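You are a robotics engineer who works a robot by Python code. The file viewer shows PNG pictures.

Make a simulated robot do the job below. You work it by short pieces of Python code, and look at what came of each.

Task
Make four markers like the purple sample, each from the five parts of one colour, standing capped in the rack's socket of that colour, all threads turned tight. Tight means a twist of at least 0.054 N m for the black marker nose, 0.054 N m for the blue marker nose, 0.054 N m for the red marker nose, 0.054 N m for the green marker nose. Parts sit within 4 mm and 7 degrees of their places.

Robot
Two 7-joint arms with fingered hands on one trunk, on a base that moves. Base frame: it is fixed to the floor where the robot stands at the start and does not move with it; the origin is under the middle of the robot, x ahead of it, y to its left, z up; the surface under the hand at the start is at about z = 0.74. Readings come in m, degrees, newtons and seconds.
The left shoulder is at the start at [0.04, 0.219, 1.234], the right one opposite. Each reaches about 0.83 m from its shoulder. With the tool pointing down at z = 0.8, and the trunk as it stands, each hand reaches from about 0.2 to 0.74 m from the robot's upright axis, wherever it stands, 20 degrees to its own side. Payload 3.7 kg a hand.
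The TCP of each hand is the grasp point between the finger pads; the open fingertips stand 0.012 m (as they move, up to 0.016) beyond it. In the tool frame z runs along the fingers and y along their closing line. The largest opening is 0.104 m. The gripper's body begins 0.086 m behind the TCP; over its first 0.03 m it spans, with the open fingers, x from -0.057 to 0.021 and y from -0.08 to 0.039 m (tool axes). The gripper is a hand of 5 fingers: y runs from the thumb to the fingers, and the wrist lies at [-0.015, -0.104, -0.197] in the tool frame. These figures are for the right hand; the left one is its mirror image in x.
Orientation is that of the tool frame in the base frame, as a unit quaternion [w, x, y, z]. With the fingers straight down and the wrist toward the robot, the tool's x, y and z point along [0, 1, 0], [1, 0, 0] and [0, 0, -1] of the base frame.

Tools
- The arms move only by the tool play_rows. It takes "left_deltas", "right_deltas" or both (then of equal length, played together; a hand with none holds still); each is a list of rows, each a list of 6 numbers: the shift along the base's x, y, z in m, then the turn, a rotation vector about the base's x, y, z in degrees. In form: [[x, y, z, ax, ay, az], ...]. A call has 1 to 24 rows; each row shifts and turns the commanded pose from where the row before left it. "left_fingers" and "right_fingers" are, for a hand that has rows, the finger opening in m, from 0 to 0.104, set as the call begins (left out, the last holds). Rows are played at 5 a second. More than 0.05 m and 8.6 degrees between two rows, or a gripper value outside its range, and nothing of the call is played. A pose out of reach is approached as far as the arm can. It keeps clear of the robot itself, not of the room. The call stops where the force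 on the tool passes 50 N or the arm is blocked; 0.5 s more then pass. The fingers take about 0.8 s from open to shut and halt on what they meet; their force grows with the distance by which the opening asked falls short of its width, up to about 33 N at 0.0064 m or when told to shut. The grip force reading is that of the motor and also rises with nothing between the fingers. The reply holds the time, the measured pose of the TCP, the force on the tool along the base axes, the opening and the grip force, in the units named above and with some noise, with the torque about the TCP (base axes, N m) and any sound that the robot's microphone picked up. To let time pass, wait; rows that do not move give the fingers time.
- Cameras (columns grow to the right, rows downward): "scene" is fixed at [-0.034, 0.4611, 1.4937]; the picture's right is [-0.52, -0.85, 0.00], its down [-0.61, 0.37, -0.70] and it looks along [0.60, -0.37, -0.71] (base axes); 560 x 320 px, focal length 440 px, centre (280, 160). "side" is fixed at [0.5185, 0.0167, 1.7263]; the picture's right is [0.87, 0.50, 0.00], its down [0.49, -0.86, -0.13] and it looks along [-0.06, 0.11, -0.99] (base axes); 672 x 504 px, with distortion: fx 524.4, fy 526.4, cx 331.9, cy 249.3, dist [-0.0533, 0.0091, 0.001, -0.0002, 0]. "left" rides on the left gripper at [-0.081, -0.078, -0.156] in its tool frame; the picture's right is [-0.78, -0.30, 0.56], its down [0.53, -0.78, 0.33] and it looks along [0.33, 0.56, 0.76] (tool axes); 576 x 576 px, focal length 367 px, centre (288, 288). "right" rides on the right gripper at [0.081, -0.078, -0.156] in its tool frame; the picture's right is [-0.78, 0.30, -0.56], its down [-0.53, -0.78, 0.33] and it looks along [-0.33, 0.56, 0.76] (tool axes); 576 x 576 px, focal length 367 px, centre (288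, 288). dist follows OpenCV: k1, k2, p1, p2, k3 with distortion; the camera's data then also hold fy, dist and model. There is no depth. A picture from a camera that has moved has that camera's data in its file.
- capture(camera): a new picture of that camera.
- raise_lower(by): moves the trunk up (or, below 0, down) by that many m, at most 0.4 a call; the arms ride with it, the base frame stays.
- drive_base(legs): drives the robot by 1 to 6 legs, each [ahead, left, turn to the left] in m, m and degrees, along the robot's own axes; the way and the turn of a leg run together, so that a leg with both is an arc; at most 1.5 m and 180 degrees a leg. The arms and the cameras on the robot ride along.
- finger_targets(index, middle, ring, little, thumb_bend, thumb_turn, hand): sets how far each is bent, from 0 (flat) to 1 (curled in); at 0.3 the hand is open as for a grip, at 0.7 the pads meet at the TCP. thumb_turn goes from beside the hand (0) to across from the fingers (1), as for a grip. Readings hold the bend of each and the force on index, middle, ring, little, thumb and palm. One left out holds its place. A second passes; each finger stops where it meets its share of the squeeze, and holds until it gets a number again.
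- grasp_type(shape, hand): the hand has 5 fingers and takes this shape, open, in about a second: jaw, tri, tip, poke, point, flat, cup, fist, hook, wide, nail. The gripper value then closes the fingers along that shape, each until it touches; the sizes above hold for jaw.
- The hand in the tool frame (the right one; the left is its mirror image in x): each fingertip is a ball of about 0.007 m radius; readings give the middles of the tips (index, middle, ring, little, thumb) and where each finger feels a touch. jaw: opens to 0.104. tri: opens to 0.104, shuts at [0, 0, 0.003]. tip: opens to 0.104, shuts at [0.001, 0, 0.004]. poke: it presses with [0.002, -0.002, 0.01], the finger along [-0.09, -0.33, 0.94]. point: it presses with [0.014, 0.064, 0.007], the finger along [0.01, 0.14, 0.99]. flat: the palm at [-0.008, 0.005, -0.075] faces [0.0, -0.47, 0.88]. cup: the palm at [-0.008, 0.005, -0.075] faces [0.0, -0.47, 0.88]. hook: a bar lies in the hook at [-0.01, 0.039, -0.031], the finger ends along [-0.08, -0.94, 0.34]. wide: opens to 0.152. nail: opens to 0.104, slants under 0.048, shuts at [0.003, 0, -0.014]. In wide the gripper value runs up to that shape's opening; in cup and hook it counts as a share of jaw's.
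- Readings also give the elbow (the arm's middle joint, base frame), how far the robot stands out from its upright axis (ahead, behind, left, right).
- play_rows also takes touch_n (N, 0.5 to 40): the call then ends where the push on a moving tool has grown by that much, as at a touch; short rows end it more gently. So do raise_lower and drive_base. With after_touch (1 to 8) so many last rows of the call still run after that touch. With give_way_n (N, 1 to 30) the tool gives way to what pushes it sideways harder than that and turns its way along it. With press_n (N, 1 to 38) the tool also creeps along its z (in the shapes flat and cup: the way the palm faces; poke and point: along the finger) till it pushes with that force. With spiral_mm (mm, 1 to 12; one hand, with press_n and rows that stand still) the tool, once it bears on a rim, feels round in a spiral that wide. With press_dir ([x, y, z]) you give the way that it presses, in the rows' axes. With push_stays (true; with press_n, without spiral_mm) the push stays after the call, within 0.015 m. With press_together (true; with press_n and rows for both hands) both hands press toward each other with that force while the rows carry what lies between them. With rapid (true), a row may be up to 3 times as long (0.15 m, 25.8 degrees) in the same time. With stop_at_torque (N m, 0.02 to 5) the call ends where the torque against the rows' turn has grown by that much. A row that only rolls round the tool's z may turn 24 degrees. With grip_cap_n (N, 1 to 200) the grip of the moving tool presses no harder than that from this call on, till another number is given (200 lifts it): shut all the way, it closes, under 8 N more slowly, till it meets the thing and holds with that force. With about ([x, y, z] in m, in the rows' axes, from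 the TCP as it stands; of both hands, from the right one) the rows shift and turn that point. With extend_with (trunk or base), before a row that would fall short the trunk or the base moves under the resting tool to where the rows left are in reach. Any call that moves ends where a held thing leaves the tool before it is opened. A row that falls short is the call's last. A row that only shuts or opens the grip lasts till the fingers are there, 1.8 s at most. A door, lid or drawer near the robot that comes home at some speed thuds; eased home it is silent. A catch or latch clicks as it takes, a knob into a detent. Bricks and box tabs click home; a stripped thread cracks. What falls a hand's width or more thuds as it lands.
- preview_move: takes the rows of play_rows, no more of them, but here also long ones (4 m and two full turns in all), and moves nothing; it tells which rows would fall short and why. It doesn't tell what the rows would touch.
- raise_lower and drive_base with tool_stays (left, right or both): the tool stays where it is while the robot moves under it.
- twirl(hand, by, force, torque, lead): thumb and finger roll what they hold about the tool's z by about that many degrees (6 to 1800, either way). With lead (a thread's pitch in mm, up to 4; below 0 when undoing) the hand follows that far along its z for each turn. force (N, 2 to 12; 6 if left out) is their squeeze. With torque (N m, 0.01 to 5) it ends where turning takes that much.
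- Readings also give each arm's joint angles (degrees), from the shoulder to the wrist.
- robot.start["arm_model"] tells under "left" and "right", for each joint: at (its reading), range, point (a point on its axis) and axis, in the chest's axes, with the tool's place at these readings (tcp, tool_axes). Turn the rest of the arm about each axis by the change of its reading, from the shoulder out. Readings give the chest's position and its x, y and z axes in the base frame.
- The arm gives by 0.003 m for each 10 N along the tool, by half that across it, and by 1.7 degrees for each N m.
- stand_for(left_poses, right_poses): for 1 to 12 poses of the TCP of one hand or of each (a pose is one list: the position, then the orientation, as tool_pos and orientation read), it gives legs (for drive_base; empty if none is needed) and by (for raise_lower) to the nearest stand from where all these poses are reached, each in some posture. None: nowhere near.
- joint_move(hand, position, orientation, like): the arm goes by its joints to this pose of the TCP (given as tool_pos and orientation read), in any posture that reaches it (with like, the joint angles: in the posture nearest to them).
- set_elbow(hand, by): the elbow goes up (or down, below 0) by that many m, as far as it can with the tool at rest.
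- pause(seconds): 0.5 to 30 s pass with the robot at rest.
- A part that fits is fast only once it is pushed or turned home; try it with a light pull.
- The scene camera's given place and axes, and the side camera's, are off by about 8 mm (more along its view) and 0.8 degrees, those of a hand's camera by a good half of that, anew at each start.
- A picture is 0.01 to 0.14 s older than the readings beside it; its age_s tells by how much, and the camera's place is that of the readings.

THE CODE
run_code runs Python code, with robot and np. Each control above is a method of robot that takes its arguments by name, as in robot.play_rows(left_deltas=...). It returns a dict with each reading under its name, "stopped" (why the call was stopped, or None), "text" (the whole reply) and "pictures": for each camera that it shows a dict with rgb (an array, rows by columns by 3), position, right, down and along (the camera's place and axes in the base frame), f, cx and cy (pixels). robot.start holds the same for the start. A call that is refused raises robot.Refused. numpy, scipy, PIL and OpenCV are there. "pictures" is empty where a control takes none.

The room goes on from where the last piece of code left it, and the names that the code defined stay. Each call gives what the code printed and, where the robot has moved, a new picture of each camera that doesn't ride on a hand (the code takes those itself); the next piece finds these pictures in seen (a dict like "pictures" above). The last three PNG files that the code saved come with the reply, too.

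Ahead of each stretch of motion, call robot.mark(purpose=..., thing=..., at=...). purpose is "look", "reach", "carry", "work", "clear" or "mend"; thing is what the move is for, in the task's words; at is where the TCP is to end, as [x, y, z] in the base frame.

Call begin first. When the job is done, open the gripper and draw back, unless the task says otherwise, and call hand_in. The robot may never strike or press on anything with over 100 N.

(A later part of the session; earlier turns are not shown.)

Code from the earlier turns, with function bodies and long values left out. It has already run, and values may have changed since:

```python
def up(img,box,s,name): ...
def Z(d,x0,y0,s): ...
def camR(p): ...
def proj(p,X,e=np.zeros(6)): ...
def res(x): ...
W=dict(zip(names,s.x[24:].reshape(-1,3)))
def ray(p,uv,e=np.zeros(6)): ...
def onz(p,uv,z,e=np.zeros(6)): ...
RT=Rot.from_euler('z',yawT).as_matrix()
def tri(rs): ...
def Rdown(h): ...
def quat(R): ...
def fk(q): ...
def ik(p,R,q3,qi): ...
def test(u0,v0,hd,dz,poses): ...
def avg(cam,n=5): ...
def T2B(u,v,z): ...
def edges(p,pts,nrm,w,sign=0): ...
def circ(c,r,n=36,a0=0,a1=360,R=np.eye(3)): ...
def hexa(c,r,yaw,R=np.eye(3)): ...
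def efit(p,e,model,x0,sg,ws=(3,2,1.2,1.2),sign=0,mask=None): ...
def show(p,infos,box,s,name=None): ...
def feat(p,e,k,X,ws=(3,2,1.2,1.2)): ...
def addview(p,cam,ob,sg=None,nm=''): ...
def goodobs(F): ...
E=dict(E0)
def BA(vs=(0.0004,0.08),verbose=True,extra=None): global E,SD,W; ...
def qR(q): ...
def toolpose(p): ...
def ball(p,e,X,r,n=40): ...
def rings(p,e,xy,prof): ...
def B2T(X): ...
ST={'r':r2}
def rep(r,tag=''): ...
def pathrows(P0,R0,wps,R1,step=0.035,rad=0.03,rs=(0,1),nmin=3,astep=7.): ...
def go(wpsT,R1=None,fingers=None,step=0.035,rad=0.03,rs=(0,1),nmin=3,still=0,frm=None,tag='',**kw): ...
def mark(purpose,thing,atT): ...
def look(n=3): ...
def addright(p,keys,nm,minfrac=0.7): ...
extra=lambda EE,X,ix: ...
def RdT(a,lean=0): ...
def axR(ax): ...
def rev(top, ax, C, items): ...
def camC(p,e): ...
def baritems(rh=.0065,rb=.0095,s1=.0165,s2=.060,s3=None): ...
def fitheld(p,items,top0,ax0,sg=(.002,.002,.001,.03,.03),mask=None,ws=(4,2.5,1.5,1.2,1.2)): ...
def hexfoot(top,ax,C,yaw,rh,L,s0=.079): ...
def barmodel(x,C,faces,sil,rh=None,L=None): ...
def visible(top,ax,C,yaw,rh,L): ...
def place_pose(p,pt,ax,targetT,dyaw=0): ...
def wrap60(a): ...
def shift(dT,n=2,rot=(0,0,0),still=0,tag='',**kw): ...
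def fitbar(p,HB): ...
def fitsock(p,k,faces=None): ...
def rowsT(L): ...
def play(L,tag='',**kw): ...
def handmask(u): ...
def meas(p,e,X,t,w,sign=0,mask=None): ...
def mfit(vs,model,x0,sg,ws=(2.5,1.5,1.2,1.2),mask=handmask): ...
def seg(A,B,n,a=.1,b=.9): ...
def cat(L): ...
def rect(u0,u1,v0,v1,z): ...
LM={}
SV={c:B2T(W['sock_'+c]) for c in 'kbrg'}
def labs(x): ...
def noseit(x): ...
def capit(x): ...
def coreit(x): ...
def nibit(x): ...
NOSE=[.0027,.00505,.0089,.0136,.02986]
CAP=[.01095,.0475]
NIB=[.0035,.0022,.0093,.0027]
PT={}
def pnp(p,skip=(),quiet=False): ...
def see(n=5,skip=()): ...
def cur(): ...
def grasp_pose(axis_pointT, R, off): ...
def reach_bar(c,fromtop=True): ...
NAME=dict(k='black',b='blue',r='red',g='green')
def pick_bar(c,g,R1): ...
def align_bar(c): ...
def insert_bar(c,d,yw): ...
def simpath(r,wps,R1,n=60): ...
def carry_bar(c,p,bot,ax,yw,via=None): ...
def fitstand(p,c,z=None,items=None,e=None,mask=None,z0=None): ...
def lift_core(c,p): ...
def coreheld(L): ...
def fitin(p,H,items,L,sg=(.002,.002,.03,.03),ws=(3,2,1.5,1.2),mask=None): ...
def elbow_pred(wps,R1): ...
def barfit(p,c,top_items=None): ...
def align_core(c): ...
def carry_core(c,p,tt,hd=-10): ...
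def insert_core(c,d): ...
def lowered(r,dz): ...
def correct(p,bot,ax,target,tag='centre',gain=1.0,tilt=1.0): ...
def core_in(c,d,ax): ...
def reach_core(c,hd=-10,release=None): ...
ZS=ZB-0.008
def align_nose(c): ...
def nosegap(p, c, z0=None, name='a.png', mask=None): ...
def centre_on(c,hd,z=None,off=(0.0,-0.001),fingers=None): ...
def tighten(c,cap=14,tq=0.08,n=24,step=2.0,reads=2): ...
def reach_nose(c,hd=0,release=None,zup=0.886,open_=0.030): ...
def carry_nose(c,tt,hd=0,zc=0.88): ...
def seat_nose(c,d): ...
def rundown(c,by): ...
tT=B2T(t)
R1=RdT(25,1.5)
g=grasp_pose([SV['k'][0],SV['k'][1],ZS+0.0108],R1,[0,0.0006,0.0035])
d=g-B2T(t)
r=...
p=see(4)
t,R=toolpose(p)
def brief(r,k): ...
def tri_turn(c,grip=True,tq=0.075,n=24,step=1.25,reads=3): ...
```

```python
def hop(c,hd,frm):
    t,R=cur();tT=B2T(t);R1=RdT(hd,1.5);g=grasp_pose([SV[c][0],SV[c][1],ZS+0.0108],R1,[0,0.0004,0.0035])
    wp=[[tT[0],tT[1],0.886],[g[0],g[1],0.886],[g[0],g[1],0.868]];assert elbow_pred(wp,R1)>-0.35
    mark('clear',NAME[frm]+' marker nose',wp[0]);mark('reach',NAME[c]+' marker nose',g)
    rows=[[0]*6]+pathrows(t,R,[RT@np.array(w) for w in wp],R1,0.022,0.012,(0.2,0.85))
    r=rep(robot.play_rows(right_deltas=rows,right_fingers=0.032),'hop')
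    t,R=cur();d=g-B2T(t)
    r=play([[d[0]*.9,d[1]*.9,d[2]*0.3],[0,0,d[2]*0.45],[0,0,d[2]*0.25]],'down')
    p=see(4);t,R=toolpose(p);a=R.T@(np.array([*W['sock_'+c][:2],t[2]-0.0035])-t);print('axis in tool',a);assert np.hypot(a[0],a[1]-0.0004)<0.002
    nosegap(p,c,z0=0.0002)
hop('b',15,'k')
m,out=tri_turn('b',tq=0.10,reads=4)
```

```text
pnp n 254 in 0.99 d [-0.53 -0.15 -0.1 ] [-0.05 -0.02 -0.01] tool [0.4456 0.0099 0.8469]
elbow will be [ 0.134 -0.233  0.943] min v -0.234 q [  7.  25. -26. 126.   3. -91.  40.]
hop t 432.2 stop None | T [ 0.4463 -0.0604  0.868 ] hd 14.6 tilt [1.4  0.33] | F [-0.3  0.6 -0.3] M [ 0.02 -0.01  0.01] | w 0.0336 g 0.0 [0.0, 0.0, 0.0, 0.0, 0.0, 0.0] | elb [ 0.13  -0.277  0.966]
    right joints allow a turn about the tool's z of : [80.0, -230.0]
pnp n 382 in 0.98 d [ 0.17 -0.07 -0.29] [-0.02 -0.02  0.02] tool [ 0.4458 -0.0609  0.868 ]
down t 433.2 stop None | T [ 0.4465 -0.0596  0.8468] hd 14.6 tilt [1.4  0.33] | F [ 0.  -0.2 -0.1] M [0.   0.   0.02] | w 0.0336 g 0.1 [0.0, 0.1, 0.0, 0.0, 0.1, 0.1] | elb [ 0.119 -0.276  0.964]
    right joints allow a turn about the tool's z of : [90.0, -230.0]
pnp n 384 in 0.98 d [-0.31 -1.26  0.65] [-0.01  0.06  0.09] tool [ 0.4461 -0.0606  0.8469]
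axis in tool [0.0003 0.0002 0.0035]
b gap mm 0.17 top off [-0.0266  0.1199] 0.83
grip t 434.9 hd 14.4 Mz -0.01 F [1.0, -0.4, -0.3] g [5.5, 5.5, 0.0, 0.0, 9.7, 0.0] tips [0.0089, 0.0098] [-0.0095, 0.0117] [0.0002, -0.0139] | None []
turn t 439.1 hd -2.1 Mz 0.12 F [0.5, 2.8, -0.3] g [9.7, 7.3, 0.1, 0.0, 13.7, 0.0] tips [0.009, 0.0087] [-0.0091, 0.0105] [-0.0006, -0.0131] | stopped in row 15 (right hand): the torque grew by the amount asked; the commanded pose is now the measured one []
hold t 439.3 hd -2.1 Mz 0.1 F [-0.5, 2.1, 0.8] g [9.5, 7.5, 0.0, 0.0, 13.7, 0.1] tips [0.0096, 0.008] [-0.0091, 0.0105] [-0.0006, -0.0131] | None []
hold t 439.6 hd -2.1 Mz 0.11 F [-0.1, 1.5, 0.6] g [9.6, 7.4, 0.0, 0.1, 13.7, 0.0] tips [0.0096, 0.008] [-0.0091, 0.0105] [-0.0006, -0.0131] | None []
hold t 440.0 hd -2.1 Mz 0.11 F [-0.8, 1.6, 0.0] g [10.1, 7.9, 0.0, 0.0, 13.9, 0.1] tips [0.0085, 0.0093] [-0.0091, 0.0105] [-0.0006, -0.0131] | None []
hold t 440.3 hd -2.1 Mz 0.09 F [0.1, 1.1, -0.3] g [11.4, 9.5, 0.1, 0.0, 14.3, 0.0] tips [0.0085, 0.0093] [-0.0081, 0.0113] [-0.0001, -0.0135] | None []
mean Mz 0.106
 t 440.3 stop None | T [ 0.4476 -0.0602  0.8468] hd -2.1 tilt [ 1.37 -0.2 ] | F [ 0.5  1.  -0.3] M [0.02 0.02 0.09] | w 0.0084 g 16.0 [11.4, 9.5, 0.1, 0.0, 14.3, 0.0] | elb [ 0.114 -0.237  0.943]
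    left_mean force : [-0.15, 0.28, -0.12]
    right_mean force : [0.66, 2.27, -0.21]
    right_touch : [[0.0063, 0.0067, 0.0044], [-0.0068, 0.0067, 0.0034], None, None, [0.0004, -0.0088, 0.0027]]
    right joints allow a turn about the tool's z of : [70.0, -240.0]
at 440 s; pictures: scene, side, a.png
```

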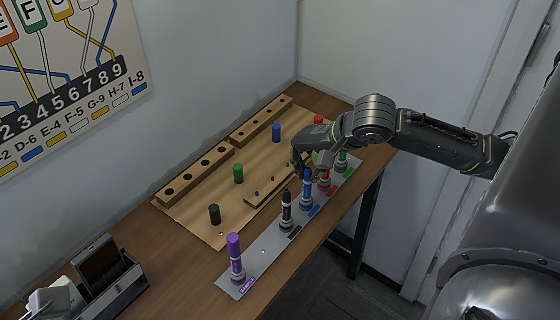

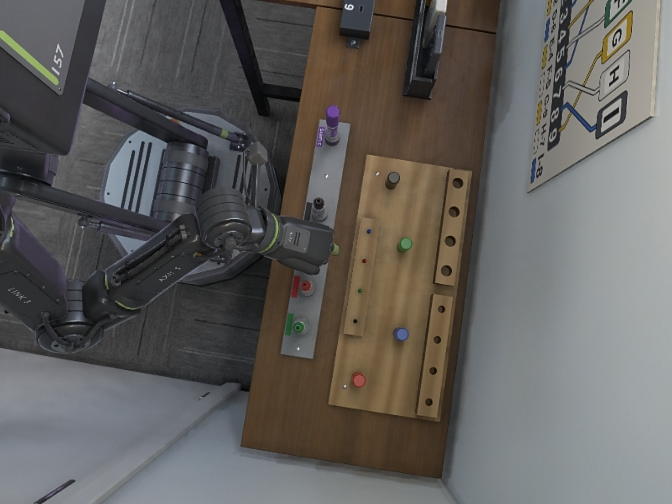

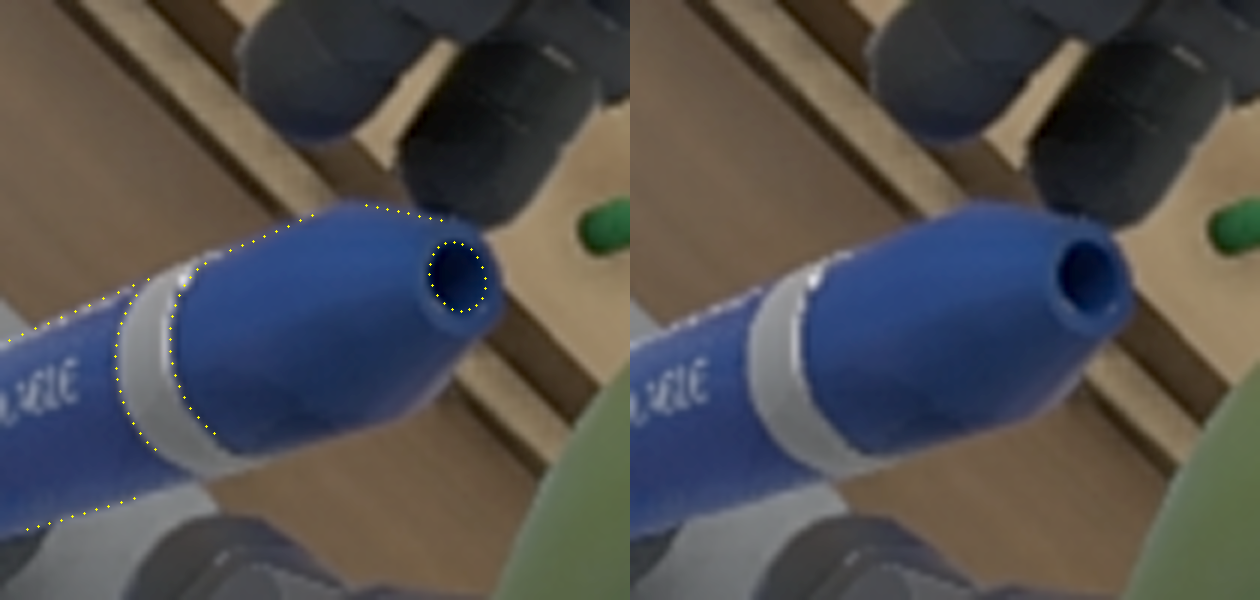

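```python
hop('r',8,'b')
m,out=tri_turn('r',tq=0.095,reads=4)
```

```text
pnp n 420 in 0.99 d [0.31 0.92 0.48] [-0.06 -0.07  0.05] tool [ 0.4466 -0.0595  0.8472]
elbow will be [ 0.108 -0.258  0.952] min v -0.259 q [  2.  29. -15. 126.   7. -89.  39.]
hop t 443.2 stop None | T [ 0.4459 -0.1309  0.8673] hd 7.9 tilt [1.45 0.57] | F [ 0.5  0.2 -0.4] M [ 0.03 -0.01  0.05] | w 0.0331 g 0.0 [0.1, 0.1, 0.0, 0.1, 0.0, 0.1] | elb [ 0.092 -0.302  0.98 ]
    right joints allow a turn about the tool's z of : [90.0, -220.0]
pnp n 443 in 0.98 d [-0.55  0.25 -0.22] [ 0.06 -0.03 -0.06] tool [ 0.4452 -0.1309  0.8677]
down t 444.1 stop None | T [ 0.4454 -0.131   0.8474] hd 7.9 tilt [1.45 0.57] | F [ 0.3  0.7 -1.3] M [0.02 0.02 0.02] | w 0.0331 g 0.0 [0.1, 0.1, 0.1, 0.0, 0.0, 0.0] | elb [ 0.089 -0.3    0.978]
    right joints allow a turn about the tool's z of : [100.0, -220.0]
pnp n 433 in 0.98 d [-0.72 -1.03  0.41] [ 0.   -0.01 -0.03] tool [ 0.446  -0.1311  0.8468]
axis in tool [0.0008 0.0005 0.0035]
r gap mm 0.18 top off [0.0523 0.0222] 0.85
grip t 445.8 hd 7.9 Mz -0.01 F [0.2, 0.6, 0.7] g [5.5, 4.3, 0.0, 0.1, 9.7, 0.2] tips [0.0095, 0.0104] [-0.0085, 0.0091] [-0.0012, -0.0139] | None []
turn t 451.7 hd -15.6 Mz 0.11 F [0.2, 0.9, 0.6] g [13.0, 6.0, 0.0, 0.0, 14.7, 0.1] tips [0.0086, 0.0102] [-0.0092, 0.0088] [-0.0012, -0.0139] | stopped in row 20 (right hand): the torque grew by the amount asked; the commanded pose is now the measured one []
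hold t 451.9 hd -15.6 Mz 0.06 F [-0.1, -0.2, -0.7] g [13.1, 6.0, 0.0, 0.1, 14.7, 0.0] tips [0.0086, 0.0102] [-0.0092, 0.0088] [-0.0012, -0.0139] | None []
hold t 452.2 hd -15.6 Mz 0.06 F [0.4, 0.2, -0.2] g [13.0, 6.0, 0.0, 0.0, 14.7, 0.0] tips [0.0086, 0.0102] [-0.0092, 0.0088] [-0.0012, -0.0139] | None []
hold t 452.7 hd -15.6 Mz 0.1 F [0.0, 1.4, -1.0] g [13.7, 6.2, 0.0, 0.0, 14.8, 0.1] tips [0.0086, 0.0102] [-0.0092, 0.0088] [-0.0012, -0.0139] | None []
hold t 453.0 hd -15.6 Mz 0.12 F [1.0, 0.5, 0.6] g [15.4, 7.5, 0.0, 0.0, 15.6, 0.0] tips [0.0077, 0.0094] [-0.0092, 0.0088] [-0.0012, -0.0139] | None []
mean Mz 0.090
 t 453.0 stop None | T [ 0.4476 -0.1294  0.8474] hd -15.6 tilt [ 1.69 -0.56] | F [1.1 0.1 0.6] M [-0.01  0.    0.12] | w 0.0081 g 16.1 [15.4, 7.5, 0.0, 0.0, 15.6, 0.0] | elb [ 0.089 -0.241  0.943]
    left_mean force : [0.03, 0.33, -0.05]
    right_mean force : [1.06, 0.94, 0.43]
    right_touch : [[0.0055, 0.0071, 0.0036], [-0.0053, 0.0061, 0.0046], None, None, [0.0, -0.0086, 0.003]]
    right joints allow a turn about the tool's z of : [70.0, -250.0]
at 453 s; pictures: scene, side, a.png
```

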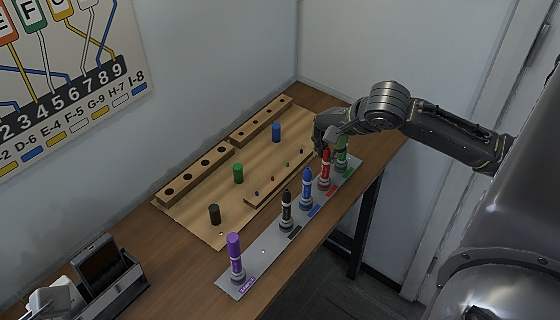

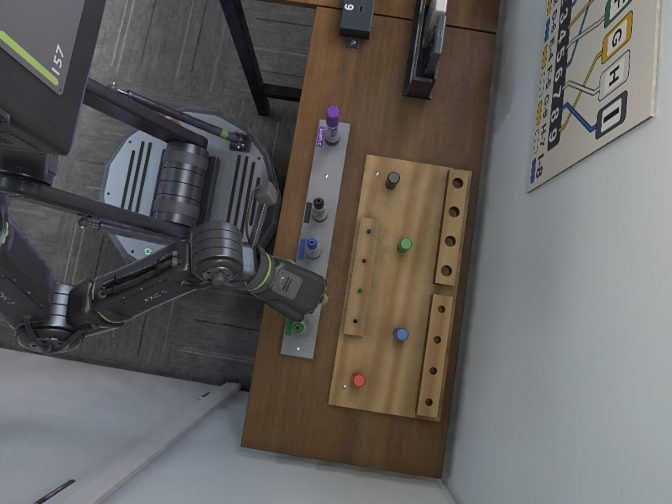

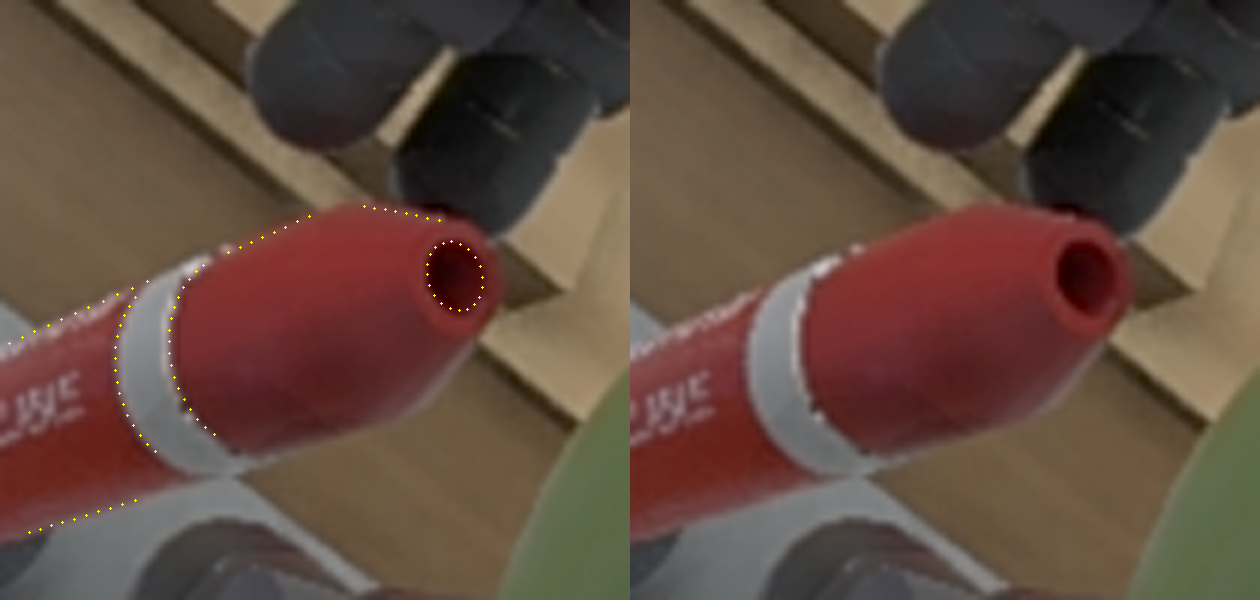

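```python
hop('g',0,'r')
m,out=tri_turn('g',tq=0.10,reads=4)
```

```text
pnp n 392 in 0.97 d [ 1.32 -0.32  0.83] [-0.01  0.01  0.02] tool [ 0.4473 -0.1306  0.8471]
elbow will be [ 0.088 -0.27   0.957] min v -0.271 q [ -3.  31.  -3. 125.  10. -87.  38.]
hop t 455.8 stop None | T [ 0.4454 -0.2014  0.8683] hd 0.0 tilt [1.33 0.08] | F [ 0.7 -0.3 -0.6] M [0. 0. 0.] | w 0.0329 g 0.1 [0.0, 0.1, 0.1, 0.0, 0.0, 0.0] | elb [ 0.068 -0.311  0.986]
    right joints allow a turn about the tool's z of : [100.0, -220.0]
pnp n 413 in 0.97 d [ 0.77  0.02 -0.02] [-0.01 -0.07 -0.02] tool [ 0.4452 -0.2013  0.8683]
down t 456.9 stop None | T [ 0.4468 -0.2003  0.8471] hd 0.0 tilt [ 1.46 -0.11] | F [0.2 0.  0.6] M [-0.01  0.03 -0.03] | w 0.0329 g 0.0 [0.0, 0.1, 0.0, 0.0, 0.0, 0.0] | elb [ 0.064 -0.307  0.981]
    right joints allow a turn about the tool's z of : [110.0, -220.0]
pnp n 405 in 0.94 d [-0.51 -0.7  -0.95] [-0.12 -0.    0.04] tool [ 0.4465 -0.2002  0.8466]
axis in tool [-0.0001  0.0002  0.0035]
g gap mm 0.09 top off [0.192 0.048] 0.84
grip t 458.8 hd 0.0 Mz 0.03 F [-0.2, 0.5, 0.7] g [8.0, 6.4, 0.0, 0.0, 13.4, 0.0] tips [0.0102, 0.0121] [-0.0104, 0.0089] [-0.0001, -0.0128] | None []
turn t 463.6 hd -18.7 Mz 0.06 F [-0.7, -1.5, 0.1] g [14.4, 11.8, 0.1, 0.0, 16.2, 0.1] tips [0.0092, 0.0108] [-0.008, 0.0099] [-0.0001, -0.0128] | stopped in row 16 (right hand): the torque grew by the amount asked; the commanded pose is now the measured one []
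hold t 464.0 hd -18.7 Mz 0.07 F [-0.3, -1.6, -0.1] g [12.6, 8.3, 0.0, 0.1, 16.1, 0.0] tips [0.0092, 0.0108] [-0.0089, 0.01] [-0.0001, -0.0128] | None []
hold t 464.2 hd -18.7 Mz 0.09 F [-0.5, -2.1, 0.0] g [12.6, 8.3, 0.0, 0.0, 16.1, 0.1] tips [0.0092, 0.0108] [-0.0089, 0.01] [-0.0001, -0.0128] | None []
hold t 464.5 hd -18.7 Mz 0.07 F [0.0, -1.3, -0.4] g [12.5, 8.4, 0.0, 0.0, 16.0, 0.1] tips [0.0092, 0.0108] [-0.0089, 0.01] [-0.0001, -0.0128] | None []
hold t 464.8 hd -18.7 Mz 0.07 F [-0.2, -2.2, 0.4] g [12.5, 8.4, 0.0, 0.0, 16.2, 0.0] tips [0.0092, 0.0108] [-0.0089, 0.01] [-0.0001, -0.0128] | None []
mean Mz 0.072
 t 464.8 stop None | T [ 0.4464 -0.2001  0.8461] hd -18.7 tilt [ 1.47 -0.45] | F [-1.  -2.   0.4] M [-0.03  0.02  0.07] | w 0.0085 g 15.7 [12.5, 8.4, 0.0, 0.0, 16.2, 0.0] | elb [ 0.069 -0.261  0.954]
    left_mean force : [0.02, -0.02, 0.23]
    right_mean force : [0.3, -2.01, -0.27]
    right_touch : [[0.0069, 0.0075, 0.0042], [-0.0048, 0.0069, 0.0068], None, None, [0.0015, -0.0077, 0.0023]]
    right joints allow a turn about the tool's z of : [90.0, -230.0]
at 465 s; pictures: scene, side, a.png
```

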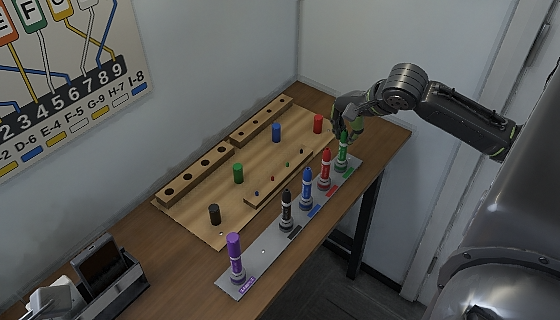

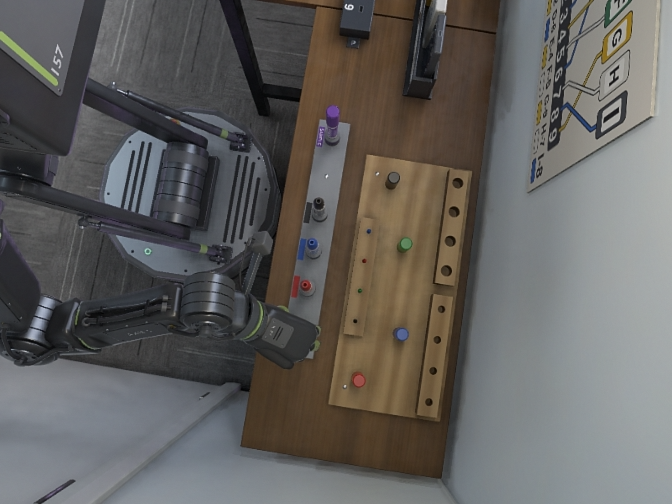

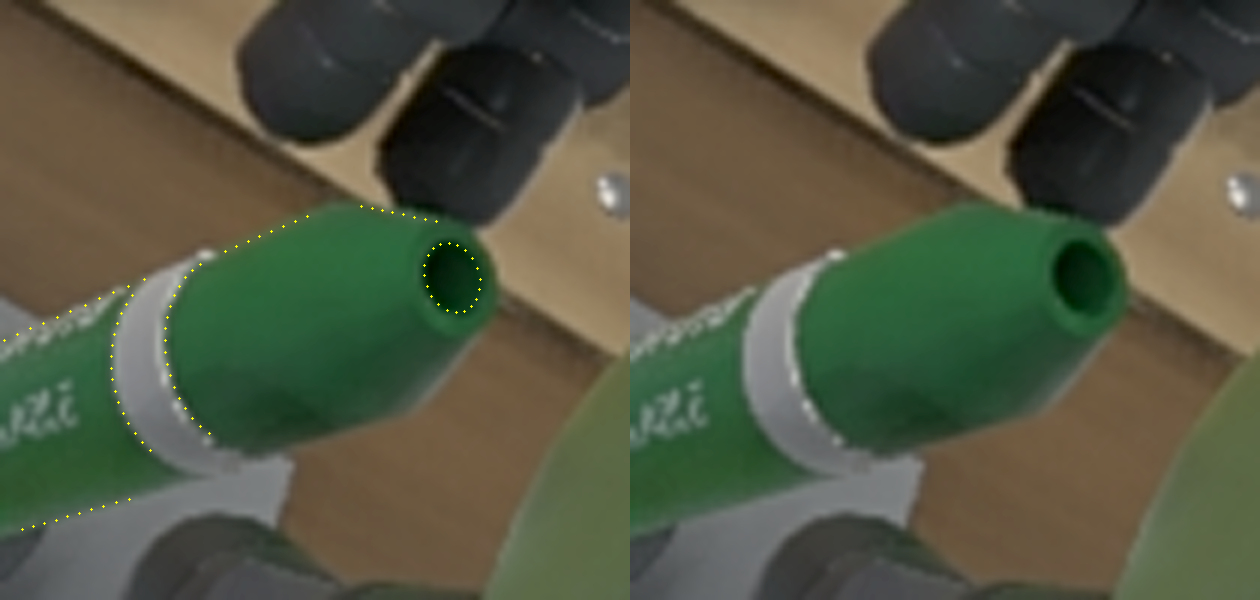

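```python
import inspect
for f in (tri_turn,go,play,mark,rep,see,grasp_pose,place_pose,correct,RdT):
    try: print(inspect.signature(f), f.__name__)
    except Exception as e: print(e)
m,out=tri_turn('g',grip=False,tq=0.05,n=4,step=1.0,reads=4)
print(m)
```

```text
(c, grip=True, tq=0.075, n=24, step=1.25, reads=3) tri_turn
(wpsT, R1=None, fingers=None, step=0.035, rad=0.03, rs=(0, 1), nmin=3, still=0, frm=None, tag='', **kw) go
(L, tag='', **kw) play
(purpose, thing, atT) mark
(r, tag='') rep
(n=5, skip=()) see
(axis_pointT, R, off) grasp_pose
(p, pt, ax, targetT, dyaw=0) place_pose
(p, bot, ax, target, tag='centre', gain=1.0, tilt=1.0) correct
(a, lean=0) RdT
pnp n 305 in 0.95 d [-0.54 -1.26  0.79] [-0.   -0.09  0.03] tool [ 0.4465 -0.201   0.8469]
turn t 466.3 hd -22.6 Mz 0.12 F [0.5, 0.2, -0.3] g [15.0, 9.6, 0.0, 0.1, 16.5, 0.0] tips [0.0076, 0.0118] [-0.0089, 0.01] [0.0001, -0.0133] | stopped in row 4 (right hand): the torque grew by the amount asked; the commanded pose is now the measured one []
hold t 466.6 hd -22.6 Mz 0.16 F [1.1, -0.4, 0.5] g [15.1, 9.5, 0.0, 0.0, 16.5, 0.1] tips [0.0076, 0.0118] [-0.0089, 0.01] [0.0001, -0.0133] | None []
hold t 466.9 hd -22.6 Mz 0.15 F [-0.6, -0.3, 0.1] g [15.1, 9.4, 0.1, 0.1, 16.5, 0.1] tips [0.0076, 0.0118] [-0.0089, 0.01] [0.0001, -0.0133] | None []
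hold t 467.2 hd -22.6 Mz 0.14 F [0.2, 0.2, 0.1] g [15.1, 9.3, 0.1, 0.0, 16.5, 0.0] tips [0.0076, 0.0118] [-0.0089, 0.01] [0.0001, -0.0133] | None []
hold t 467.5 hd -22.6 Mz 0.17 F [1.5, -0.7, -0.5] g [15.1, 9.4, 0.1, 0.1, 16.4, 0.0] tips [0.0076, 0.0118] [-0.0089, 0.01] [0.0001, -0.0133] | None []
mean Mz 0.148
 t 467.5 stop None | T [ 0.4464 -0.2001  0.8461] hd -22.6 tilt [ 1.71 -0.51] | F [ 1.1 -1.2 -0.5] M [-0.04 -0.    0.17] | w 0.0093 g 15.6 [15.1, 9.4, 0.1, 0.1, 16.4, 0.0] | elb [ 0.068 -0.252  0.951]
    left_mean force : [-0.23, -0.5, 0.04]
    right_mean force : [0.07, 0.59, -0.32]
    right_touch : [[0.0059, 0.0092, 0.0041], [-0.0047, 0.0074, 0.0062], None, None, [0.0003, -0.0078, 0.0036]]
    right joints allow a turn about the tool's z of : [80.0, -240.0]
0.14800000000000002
at 468 s; pictures: scene, side
```

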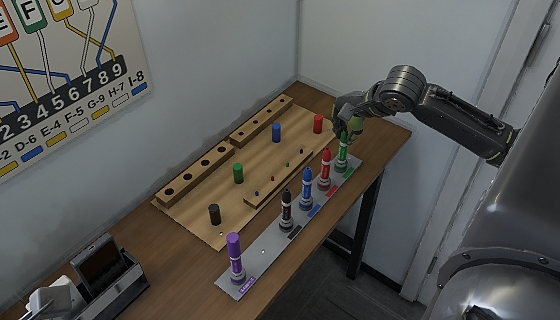

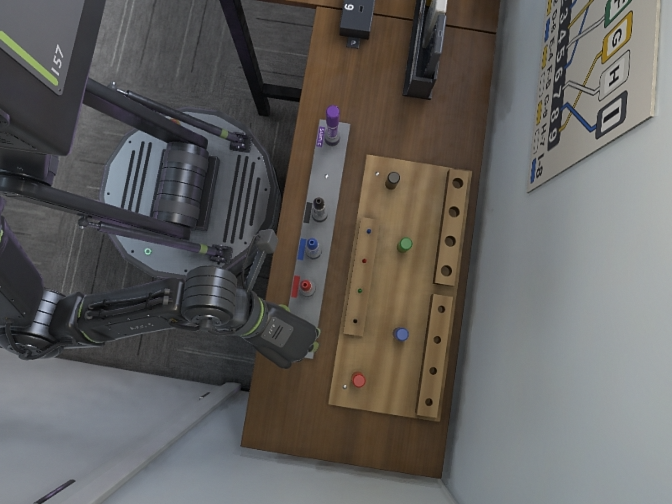

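```python
p=see(8)
from PIL import Image
Image.fromarray(np.clip(p['rgb'],0,255).astype(np.uint8)).resize((1152,1152),Image.LANCZOS).save('a.png')
print(NIB, CAP, NOSE)
print({k:np.round(B2T(v),4) for k,v in PT.items() if k.startswith(('nib','cap'))})
print(LM.keys())
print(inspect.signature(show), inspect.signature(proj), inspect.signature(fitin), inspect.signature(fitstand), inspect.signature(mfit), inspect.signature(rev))
for f in (nibit,capit): print(f(NIB if f is nibit else CAP))
```

```text
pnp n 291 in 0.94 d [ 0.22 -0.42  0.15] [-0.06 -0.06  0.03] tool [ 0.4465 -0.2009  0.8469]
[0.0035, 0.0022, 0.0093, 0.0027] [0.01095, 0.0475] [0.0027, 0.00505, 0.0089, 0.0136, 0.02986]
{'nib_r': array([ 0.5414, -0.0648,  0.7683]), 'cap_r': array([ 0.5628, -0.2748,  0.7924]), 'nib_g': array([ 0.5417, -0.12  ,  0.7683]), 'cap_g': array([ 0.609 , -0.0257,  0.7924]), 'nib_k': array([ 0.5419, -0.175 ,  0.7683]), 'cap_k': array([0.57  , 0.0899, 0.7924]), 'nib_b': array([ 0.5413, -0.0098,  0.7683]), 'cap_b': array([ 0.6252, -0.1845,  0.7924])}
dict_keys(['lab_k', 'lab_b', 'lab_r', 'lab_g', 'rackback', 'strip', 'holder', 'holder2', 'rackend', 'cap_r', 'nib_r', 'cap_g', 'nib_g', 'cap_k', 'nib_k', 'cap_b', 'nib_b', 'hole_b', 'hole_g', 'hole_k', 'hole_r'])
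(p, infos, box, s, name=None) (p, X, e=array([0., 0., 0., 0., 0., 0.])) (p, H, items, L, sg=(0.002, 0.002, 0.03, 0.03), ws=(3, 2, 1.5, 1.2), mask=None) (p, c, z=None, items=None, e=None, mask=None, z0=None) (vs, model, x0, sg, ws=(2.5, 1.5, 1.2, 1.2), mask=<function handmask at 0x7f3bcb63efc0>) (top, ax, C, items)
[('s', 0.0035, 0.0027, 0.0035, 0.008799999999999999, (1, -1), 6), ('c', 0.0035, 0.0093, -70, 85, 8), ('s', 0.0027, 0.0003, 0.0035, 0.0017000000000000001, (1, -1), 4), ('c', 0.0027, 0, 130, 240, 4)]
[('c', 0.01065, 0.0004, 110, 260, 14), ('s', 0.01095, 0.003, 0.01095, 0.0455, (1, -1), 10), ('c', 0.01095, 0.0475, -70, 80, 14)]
at 468 s; pictures: a.png
```

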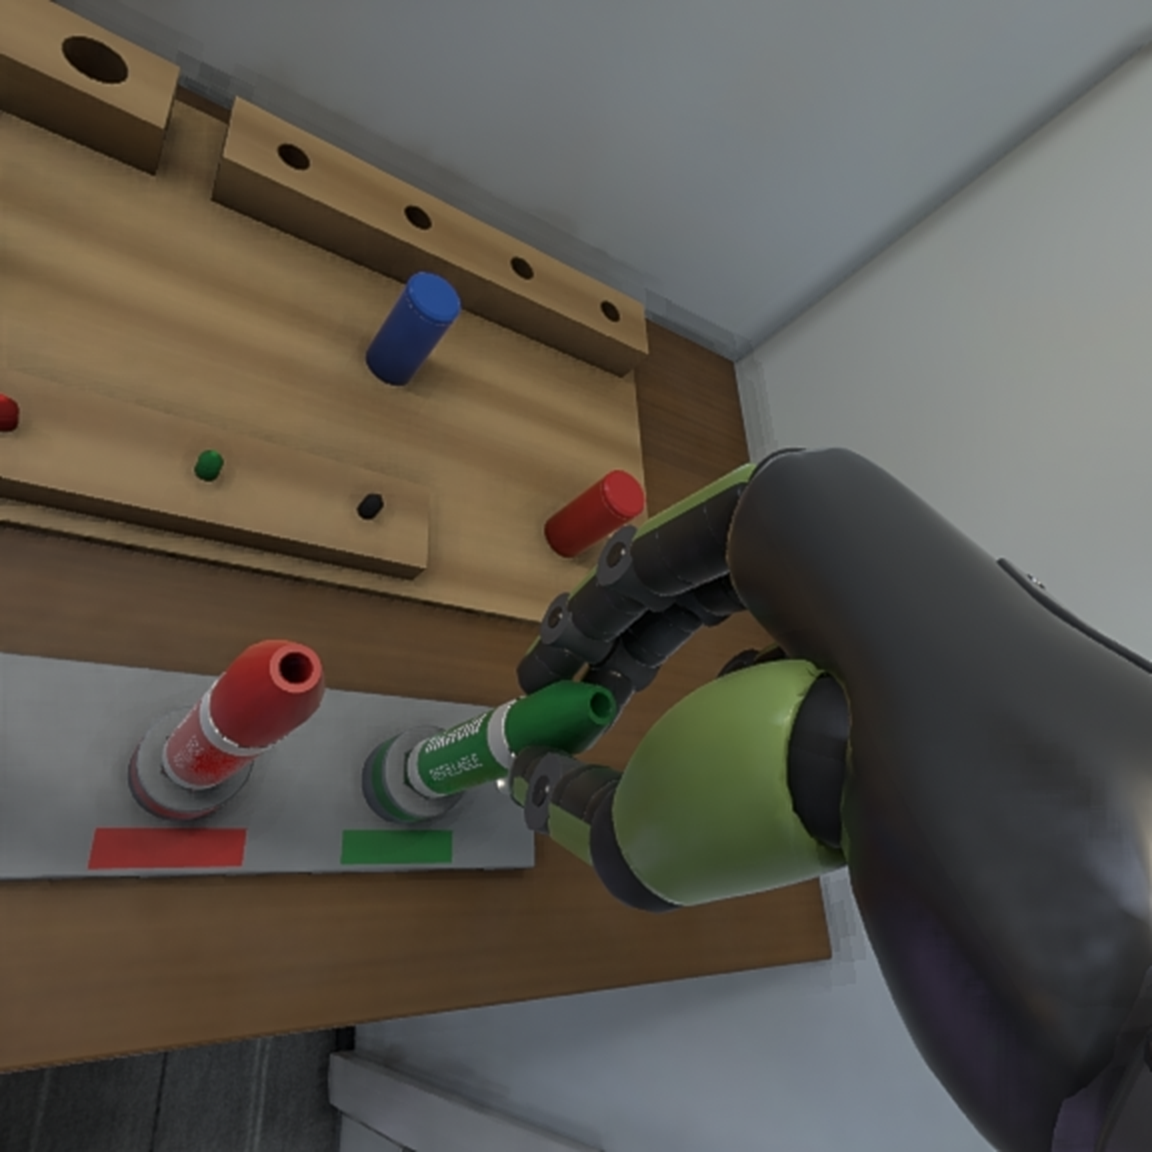

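```python
im=np.clip(p['rgb'],0,255).astype(np.uint8)
a=Image.fromarray(im[215:255,84:124]).resize((560,560),Image.BICUBIC); b=Image.fromarray(im[233:273,165:205]).resize((560,560),Image.BICUBIC)
c_=Image.new('RGB',(1120,560)); c_.paste(a,(0,0)); c_.paste(b,(560,0)); c_.save('a.png')
print(np.round(RdT(0,0),3), np.round(RdT(30,5),3))
print(np.round(RT.T@RdT(0,5),3))
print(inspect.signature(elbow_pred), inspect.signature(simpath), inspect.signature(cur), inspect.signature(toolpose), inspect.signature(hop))
print(robot.start['arm_model']['right'])
print({k:v for k,v in ST['r'].items() if k not in('pictures','text')})
```

```text
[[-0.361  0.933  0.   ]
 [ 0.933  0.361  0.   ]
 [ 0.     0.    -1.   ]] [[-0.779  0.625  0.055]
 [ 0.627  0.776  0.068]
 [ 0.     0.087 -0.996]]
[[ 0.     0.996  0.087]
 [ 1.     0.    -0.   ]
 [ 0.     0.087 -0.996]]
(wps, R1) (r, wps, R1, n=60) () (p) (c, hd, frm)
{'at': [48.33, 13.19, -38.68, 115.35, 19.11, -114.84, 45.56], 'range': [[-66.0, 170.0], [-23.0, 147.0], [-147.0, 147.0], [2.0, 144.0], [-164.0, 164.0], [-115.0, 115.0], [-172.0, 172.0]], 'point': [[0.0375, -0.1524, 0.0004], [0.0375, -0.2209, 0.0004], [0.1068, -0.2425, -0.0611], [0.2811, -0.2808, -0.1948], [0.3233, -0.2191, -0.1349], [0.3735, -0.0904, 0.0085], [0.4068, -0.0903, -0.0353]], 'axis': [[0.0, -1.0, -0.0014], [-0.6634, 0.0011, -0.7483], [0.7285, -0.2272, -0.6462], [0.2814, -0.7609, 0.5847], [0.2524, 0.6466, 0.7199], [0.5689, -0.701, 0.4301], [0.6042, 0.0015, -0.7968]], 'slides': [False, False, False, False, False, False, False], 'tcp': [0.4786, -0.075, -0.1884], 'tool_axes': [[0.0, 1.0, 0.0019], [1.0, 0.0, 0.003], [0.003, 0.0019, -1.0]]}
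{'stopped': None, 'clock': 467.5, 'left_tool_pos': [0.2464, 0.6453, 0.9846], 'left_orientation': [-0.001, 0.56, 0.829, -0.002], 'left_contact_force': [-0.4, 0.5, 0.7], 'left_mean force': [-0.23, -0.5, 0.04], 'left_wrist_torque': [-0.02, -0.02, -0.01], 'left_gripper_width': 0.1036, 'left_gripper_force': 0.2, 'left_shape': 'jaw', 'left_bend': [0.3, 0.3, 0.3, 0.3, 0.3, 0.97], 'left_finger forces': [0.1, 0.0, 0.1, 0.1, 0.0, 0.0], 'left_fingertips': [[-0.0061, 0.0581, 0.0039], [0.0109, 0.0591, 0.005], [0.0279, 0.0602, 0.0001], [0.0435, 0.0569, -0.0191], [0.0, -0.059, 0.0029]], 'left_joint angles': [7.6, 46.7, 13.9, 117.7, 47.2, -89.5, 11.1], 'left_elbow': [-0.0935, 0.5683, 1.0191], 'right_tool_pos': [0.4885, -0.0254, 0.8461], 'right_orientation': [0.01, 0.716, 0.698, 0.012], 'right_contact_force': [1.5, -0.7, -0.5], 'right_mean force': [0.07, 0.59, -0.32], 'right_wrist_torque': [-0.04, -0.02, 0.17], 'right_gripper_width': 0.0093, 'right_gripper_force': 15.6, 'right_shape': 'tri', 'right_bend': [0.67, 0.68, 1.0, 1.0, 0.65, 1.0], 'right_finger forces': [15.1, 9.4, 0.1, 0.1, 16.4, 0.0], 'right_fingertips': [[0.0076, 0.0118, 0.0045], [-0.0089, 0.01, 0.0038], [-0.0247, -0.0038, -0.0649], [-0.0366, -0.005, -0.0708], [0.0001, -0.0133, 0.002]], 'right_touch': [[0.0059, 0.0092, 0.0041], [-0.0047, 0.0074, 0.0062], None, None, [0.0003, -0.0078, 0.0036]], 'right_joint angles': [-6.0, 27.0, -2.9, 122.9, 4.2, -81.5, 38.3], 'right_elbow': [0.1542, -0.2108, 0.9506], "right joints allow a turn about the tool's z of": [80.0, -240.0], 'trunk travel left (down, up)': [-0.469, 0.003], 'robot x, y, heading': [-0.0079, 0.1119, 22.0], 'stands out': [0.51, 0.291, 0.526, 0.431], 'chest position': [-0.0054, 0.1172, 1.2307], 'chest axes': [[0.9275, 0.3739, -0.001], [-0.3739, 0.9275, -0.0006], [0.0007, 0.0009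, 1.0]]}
at 468 s; pictures: a.png
```

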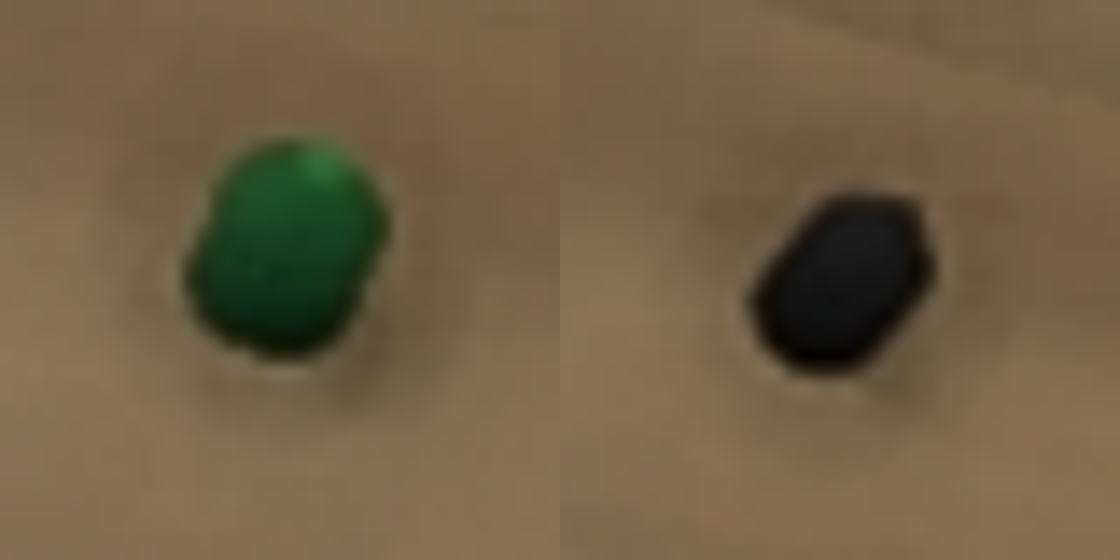

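```python
for hd in (-10,0,10,20,30):
    wps=[[0.4464,-0.2001,0.888],[0.5415,-0.175,0.888],[0.5415,-0.175,0.771]]
    print(hd); print(elbow_pred(wps,RdT(hd,4)))
print(cur())
print(p.keys())
print(E['right'])
```

```text
-10
elbow will be [ 0.151 -0.2    0.935] min v -0.254 q [ 10.  18. -13.  94.  -8. -72.  47.]
-0.2535889328848408
0
elbow will be [ 0.145 -0.217  0.94 ] min v -0.256 q [  9.  21. -13.  95.  -0. -66.  38.]
-0.2563913221630558
10
elbow will be [ 0.141 -0.235  0.946] min v -0.260 q [  8.  24. -13.  95.   9. -62.  28.]
-0.26028945457217517
20
elbow will be [ 0.141 -0.252  0.954] min v -0.264 q [  9.  28. -13.  93.  19. -58.  17.]
-0.26418508681001984
30
elbow will be [ 0.144 -0.267  0.963] min v -0.268 q [  9.  31. -14.  91.  30. -54.   5.]
-0.26832625584770403
(array([ 0.4889, -0.0262,  0.8469]), array([[ 0.0253,  0.9992,  0.0321],
       [ 0.9997, -0.0254,  0.0026],
       [ 0.0034,  0.032 , -0.9995]]))
dict_keys(['position', 'right', 'down', 'along', 'f', 'cx', 'cy', 'age_s', 'rgb', 'sd', 'fl'])
[ 0.0012 -0.002   0.0028 -0.0044  0.0081 -0.0024]
at 468 s; pictures: none, as the robot has not moved
```

```python
mark('clear','green marker nose',[0.4464,-0.2001,0.888])
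r=play([[0,0,0,0,0,0]],'open',right_fingers=0.032)
mark('reach','black marker nib',[0.5419,-0.175,0.835])
r=go([[0.4464,-0.2001,0.890],[0.5419,-0.175,0.890],[0.5419,-0.175,0.835]],RdT(15,4),step=0.03,rad=0.02,rs=(0.2,0.9),tag='over nib')
r=robot.grasp_type(shape='tip',hand='right'); rep(r,'tip')
print(r['right_fingertips'])
p=see(5)
Image.fromarray(np.clip(p['rgb'],0,255).astype(np.uint8)).resize((1152,1152),Image.LANCZOS).save('a.png')
```

```text
open t 468.8 stop None | T [ 0.4464 -0.2001  0.8463] hd -23.0 tilt [ 1.71 -0.52] | F [-1.2  0.   0.3] M [-0.02 -0.03  0.01] | w 0.0337 g 0.0 [0.0, 0.1, 0.0, 0.0, 0.0, 0.0] | elb [ 0.071 -0.252  0.948]
    left_mean force : [-0.2, 0.06, -0.2]
    right_mean force : [-0.05, 0.06, -0.14]
    right joints allow a turn about the tool's z of : [80.0, -240.0]
pnp n 291 in 0.94 d [1.97 0.35 1.27] [-0.   -0.04 -0.05] tool [ 0.4465 -0.2009  0.8472]
over nib t 471.5 stop None | T [ 0.5406 -0.1733  0.8342] hd 15.0 tilt [3.8  1.26] | F [-0.2  0.4  0. ] M [ 0.    0.01 -0.02] | w 0.0334 g 0.1 [0.0, 0.0, 0.0, 0.0, 0.0, 0.0] | elb [ 0.152 -0.284  0.978]
    right joints allow a turn about the tool's z of : [210.0, -170.0]
tip t 472.4 stop None | T [ 0.5406 -0.1735  0.8341] hd 15.0 tilt [3.8  1.26] | F [ 0.5 -0.5 -0.2] M [-0.02  0.02 -0.01] | w 0.098 g 0.0 [0.0, 0.0, 0.1, 0.1, 0.0, 0.0] | elb [ 0.152 -0.284  0.978]
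[[0.0016, 0.0583, 0.0024], [-0.0086, -0.0035, -0.0429], [-0.0245, -0.0065, -0.0551], [-0.036, -0.0086, -0.0622], [-0.0002, -0.0585, 0.0013]]
pnp n 320 in 0.99 d [-0.09 -0.25 -0.7 ] [-0.12 -0.02 -0.06] tool [ 0.5409 -0.1744  0.8351]
at 472 s; pictures: scene, side, a.png
```

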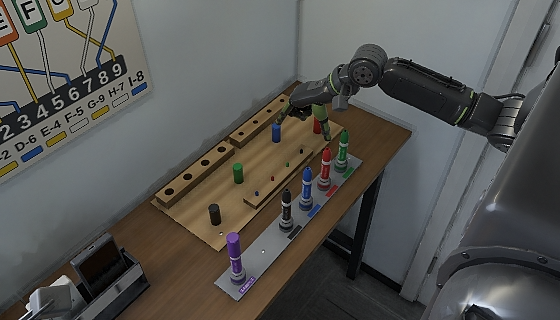

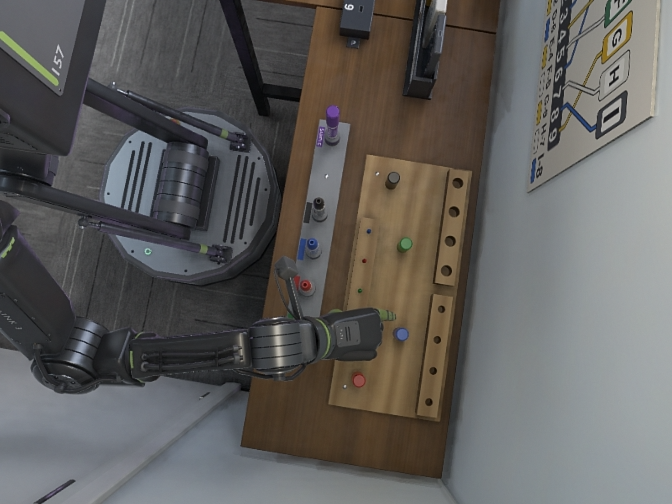

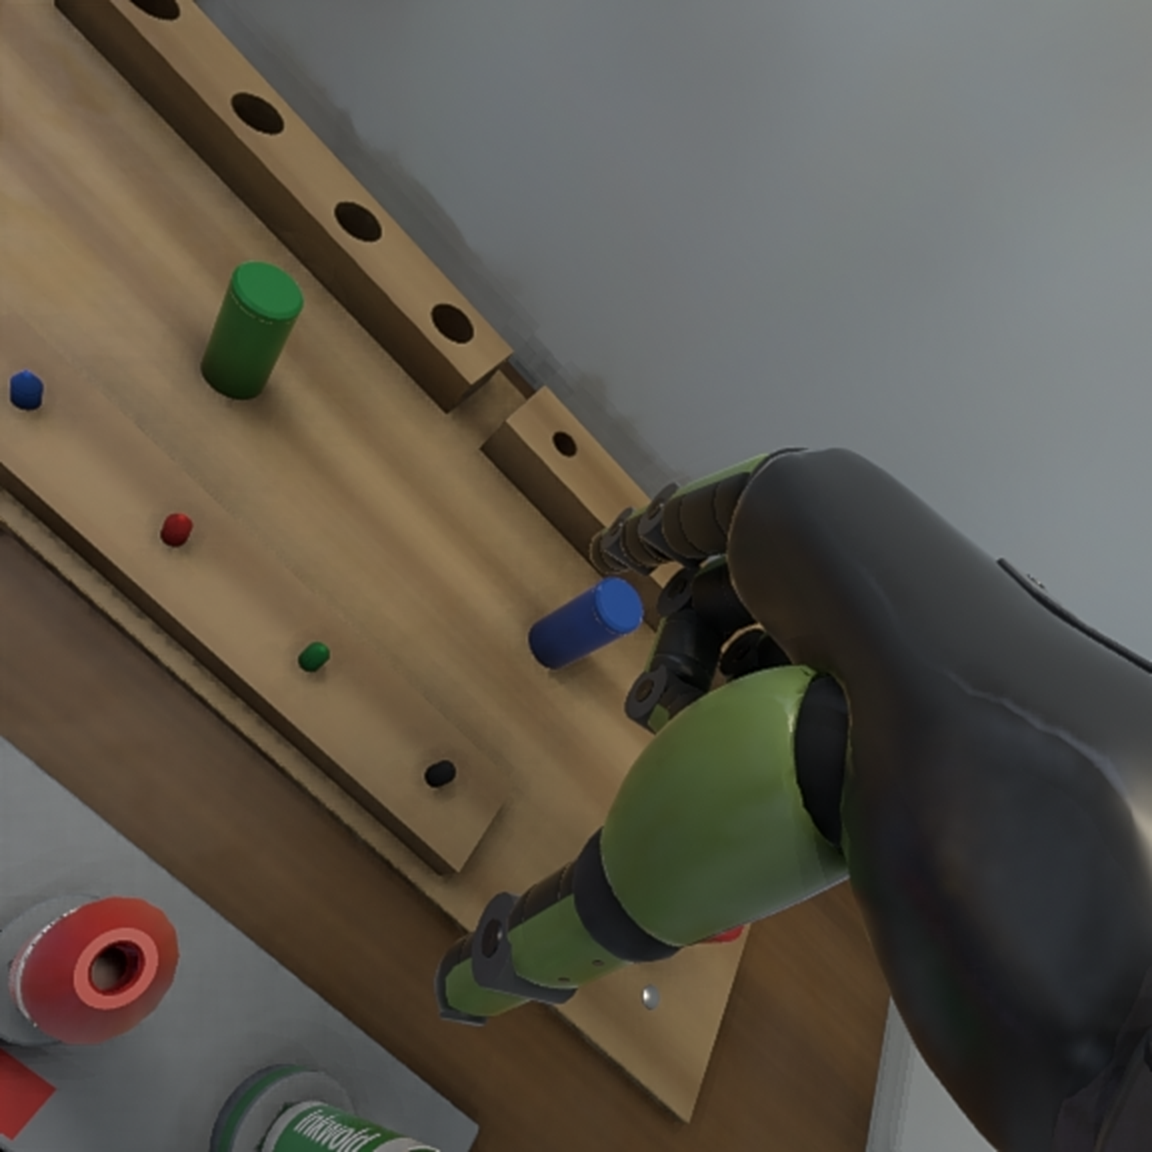

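```python
mark('reach','black marker nib',[0.5419,-0.174,0.771])
r=go([[0.5419,-0.174,0.788]],RdT(15,4),fingers=0.020,step=0.015,tag='hover nib')
print(r['right_fingertips'])
p=see(8)
P,R=toolpose(p); print(B2T(P))
nb=PT['nib_k']; print('nib in tool',np.round(R.T@(nb-P)*1000,2))
im=np.clip(p['rgb'],0,255).astype(np.uint8)
Image.fromarray(im).resize((1152,1152),Image.LANCZOS).save('a.png')
x,y=proj(p,nb[None])[0]; print(x,y)
Image.fromarray(im[int(y)-50:int(y)+40,int(x)-30:int(x)+60]).resize((900,900),Image.BICUBIC).save('b.png')
```

```text
hover nib t 473.9 stop None | T [ 0.5419 -0.1733  0.7873] hd 15.2 tilt [3.86 0.85] | F [-0.1  0.1 -0.2] M [ 0.01 -0.01  0.  ] | w 0.0214 g 0.0 [0.0, 0.0, 0.0, 0.0, 0.0, 0.0] | elb [ 0.142 -0.27   0.968]
    right joints allow a turn about the tool's z of : [200.0, -160.0]
[[0.0, 0.0159, 0.0041], [-0.0088, -0.0042, -0.0471], [-0.0245, -0.0065, -0.0551], [-0.036, -0.0086, -0.0622], [-0.0008, -0.0216, 0.003]]
pnp n 277 in 0.93 d [-1.19 -1.37  0.9 ] [-0.04 -0.02  0.01] tool [ 0.5416 -0.1739  0.7874]
[ 0.5416 -0.1739  0.7874]
nib in tool [-1.03 -1.33 19.03]
269.01910216765333 367.11481654279896
at 474 s; pictures: scene, side, a.png, b.png
```

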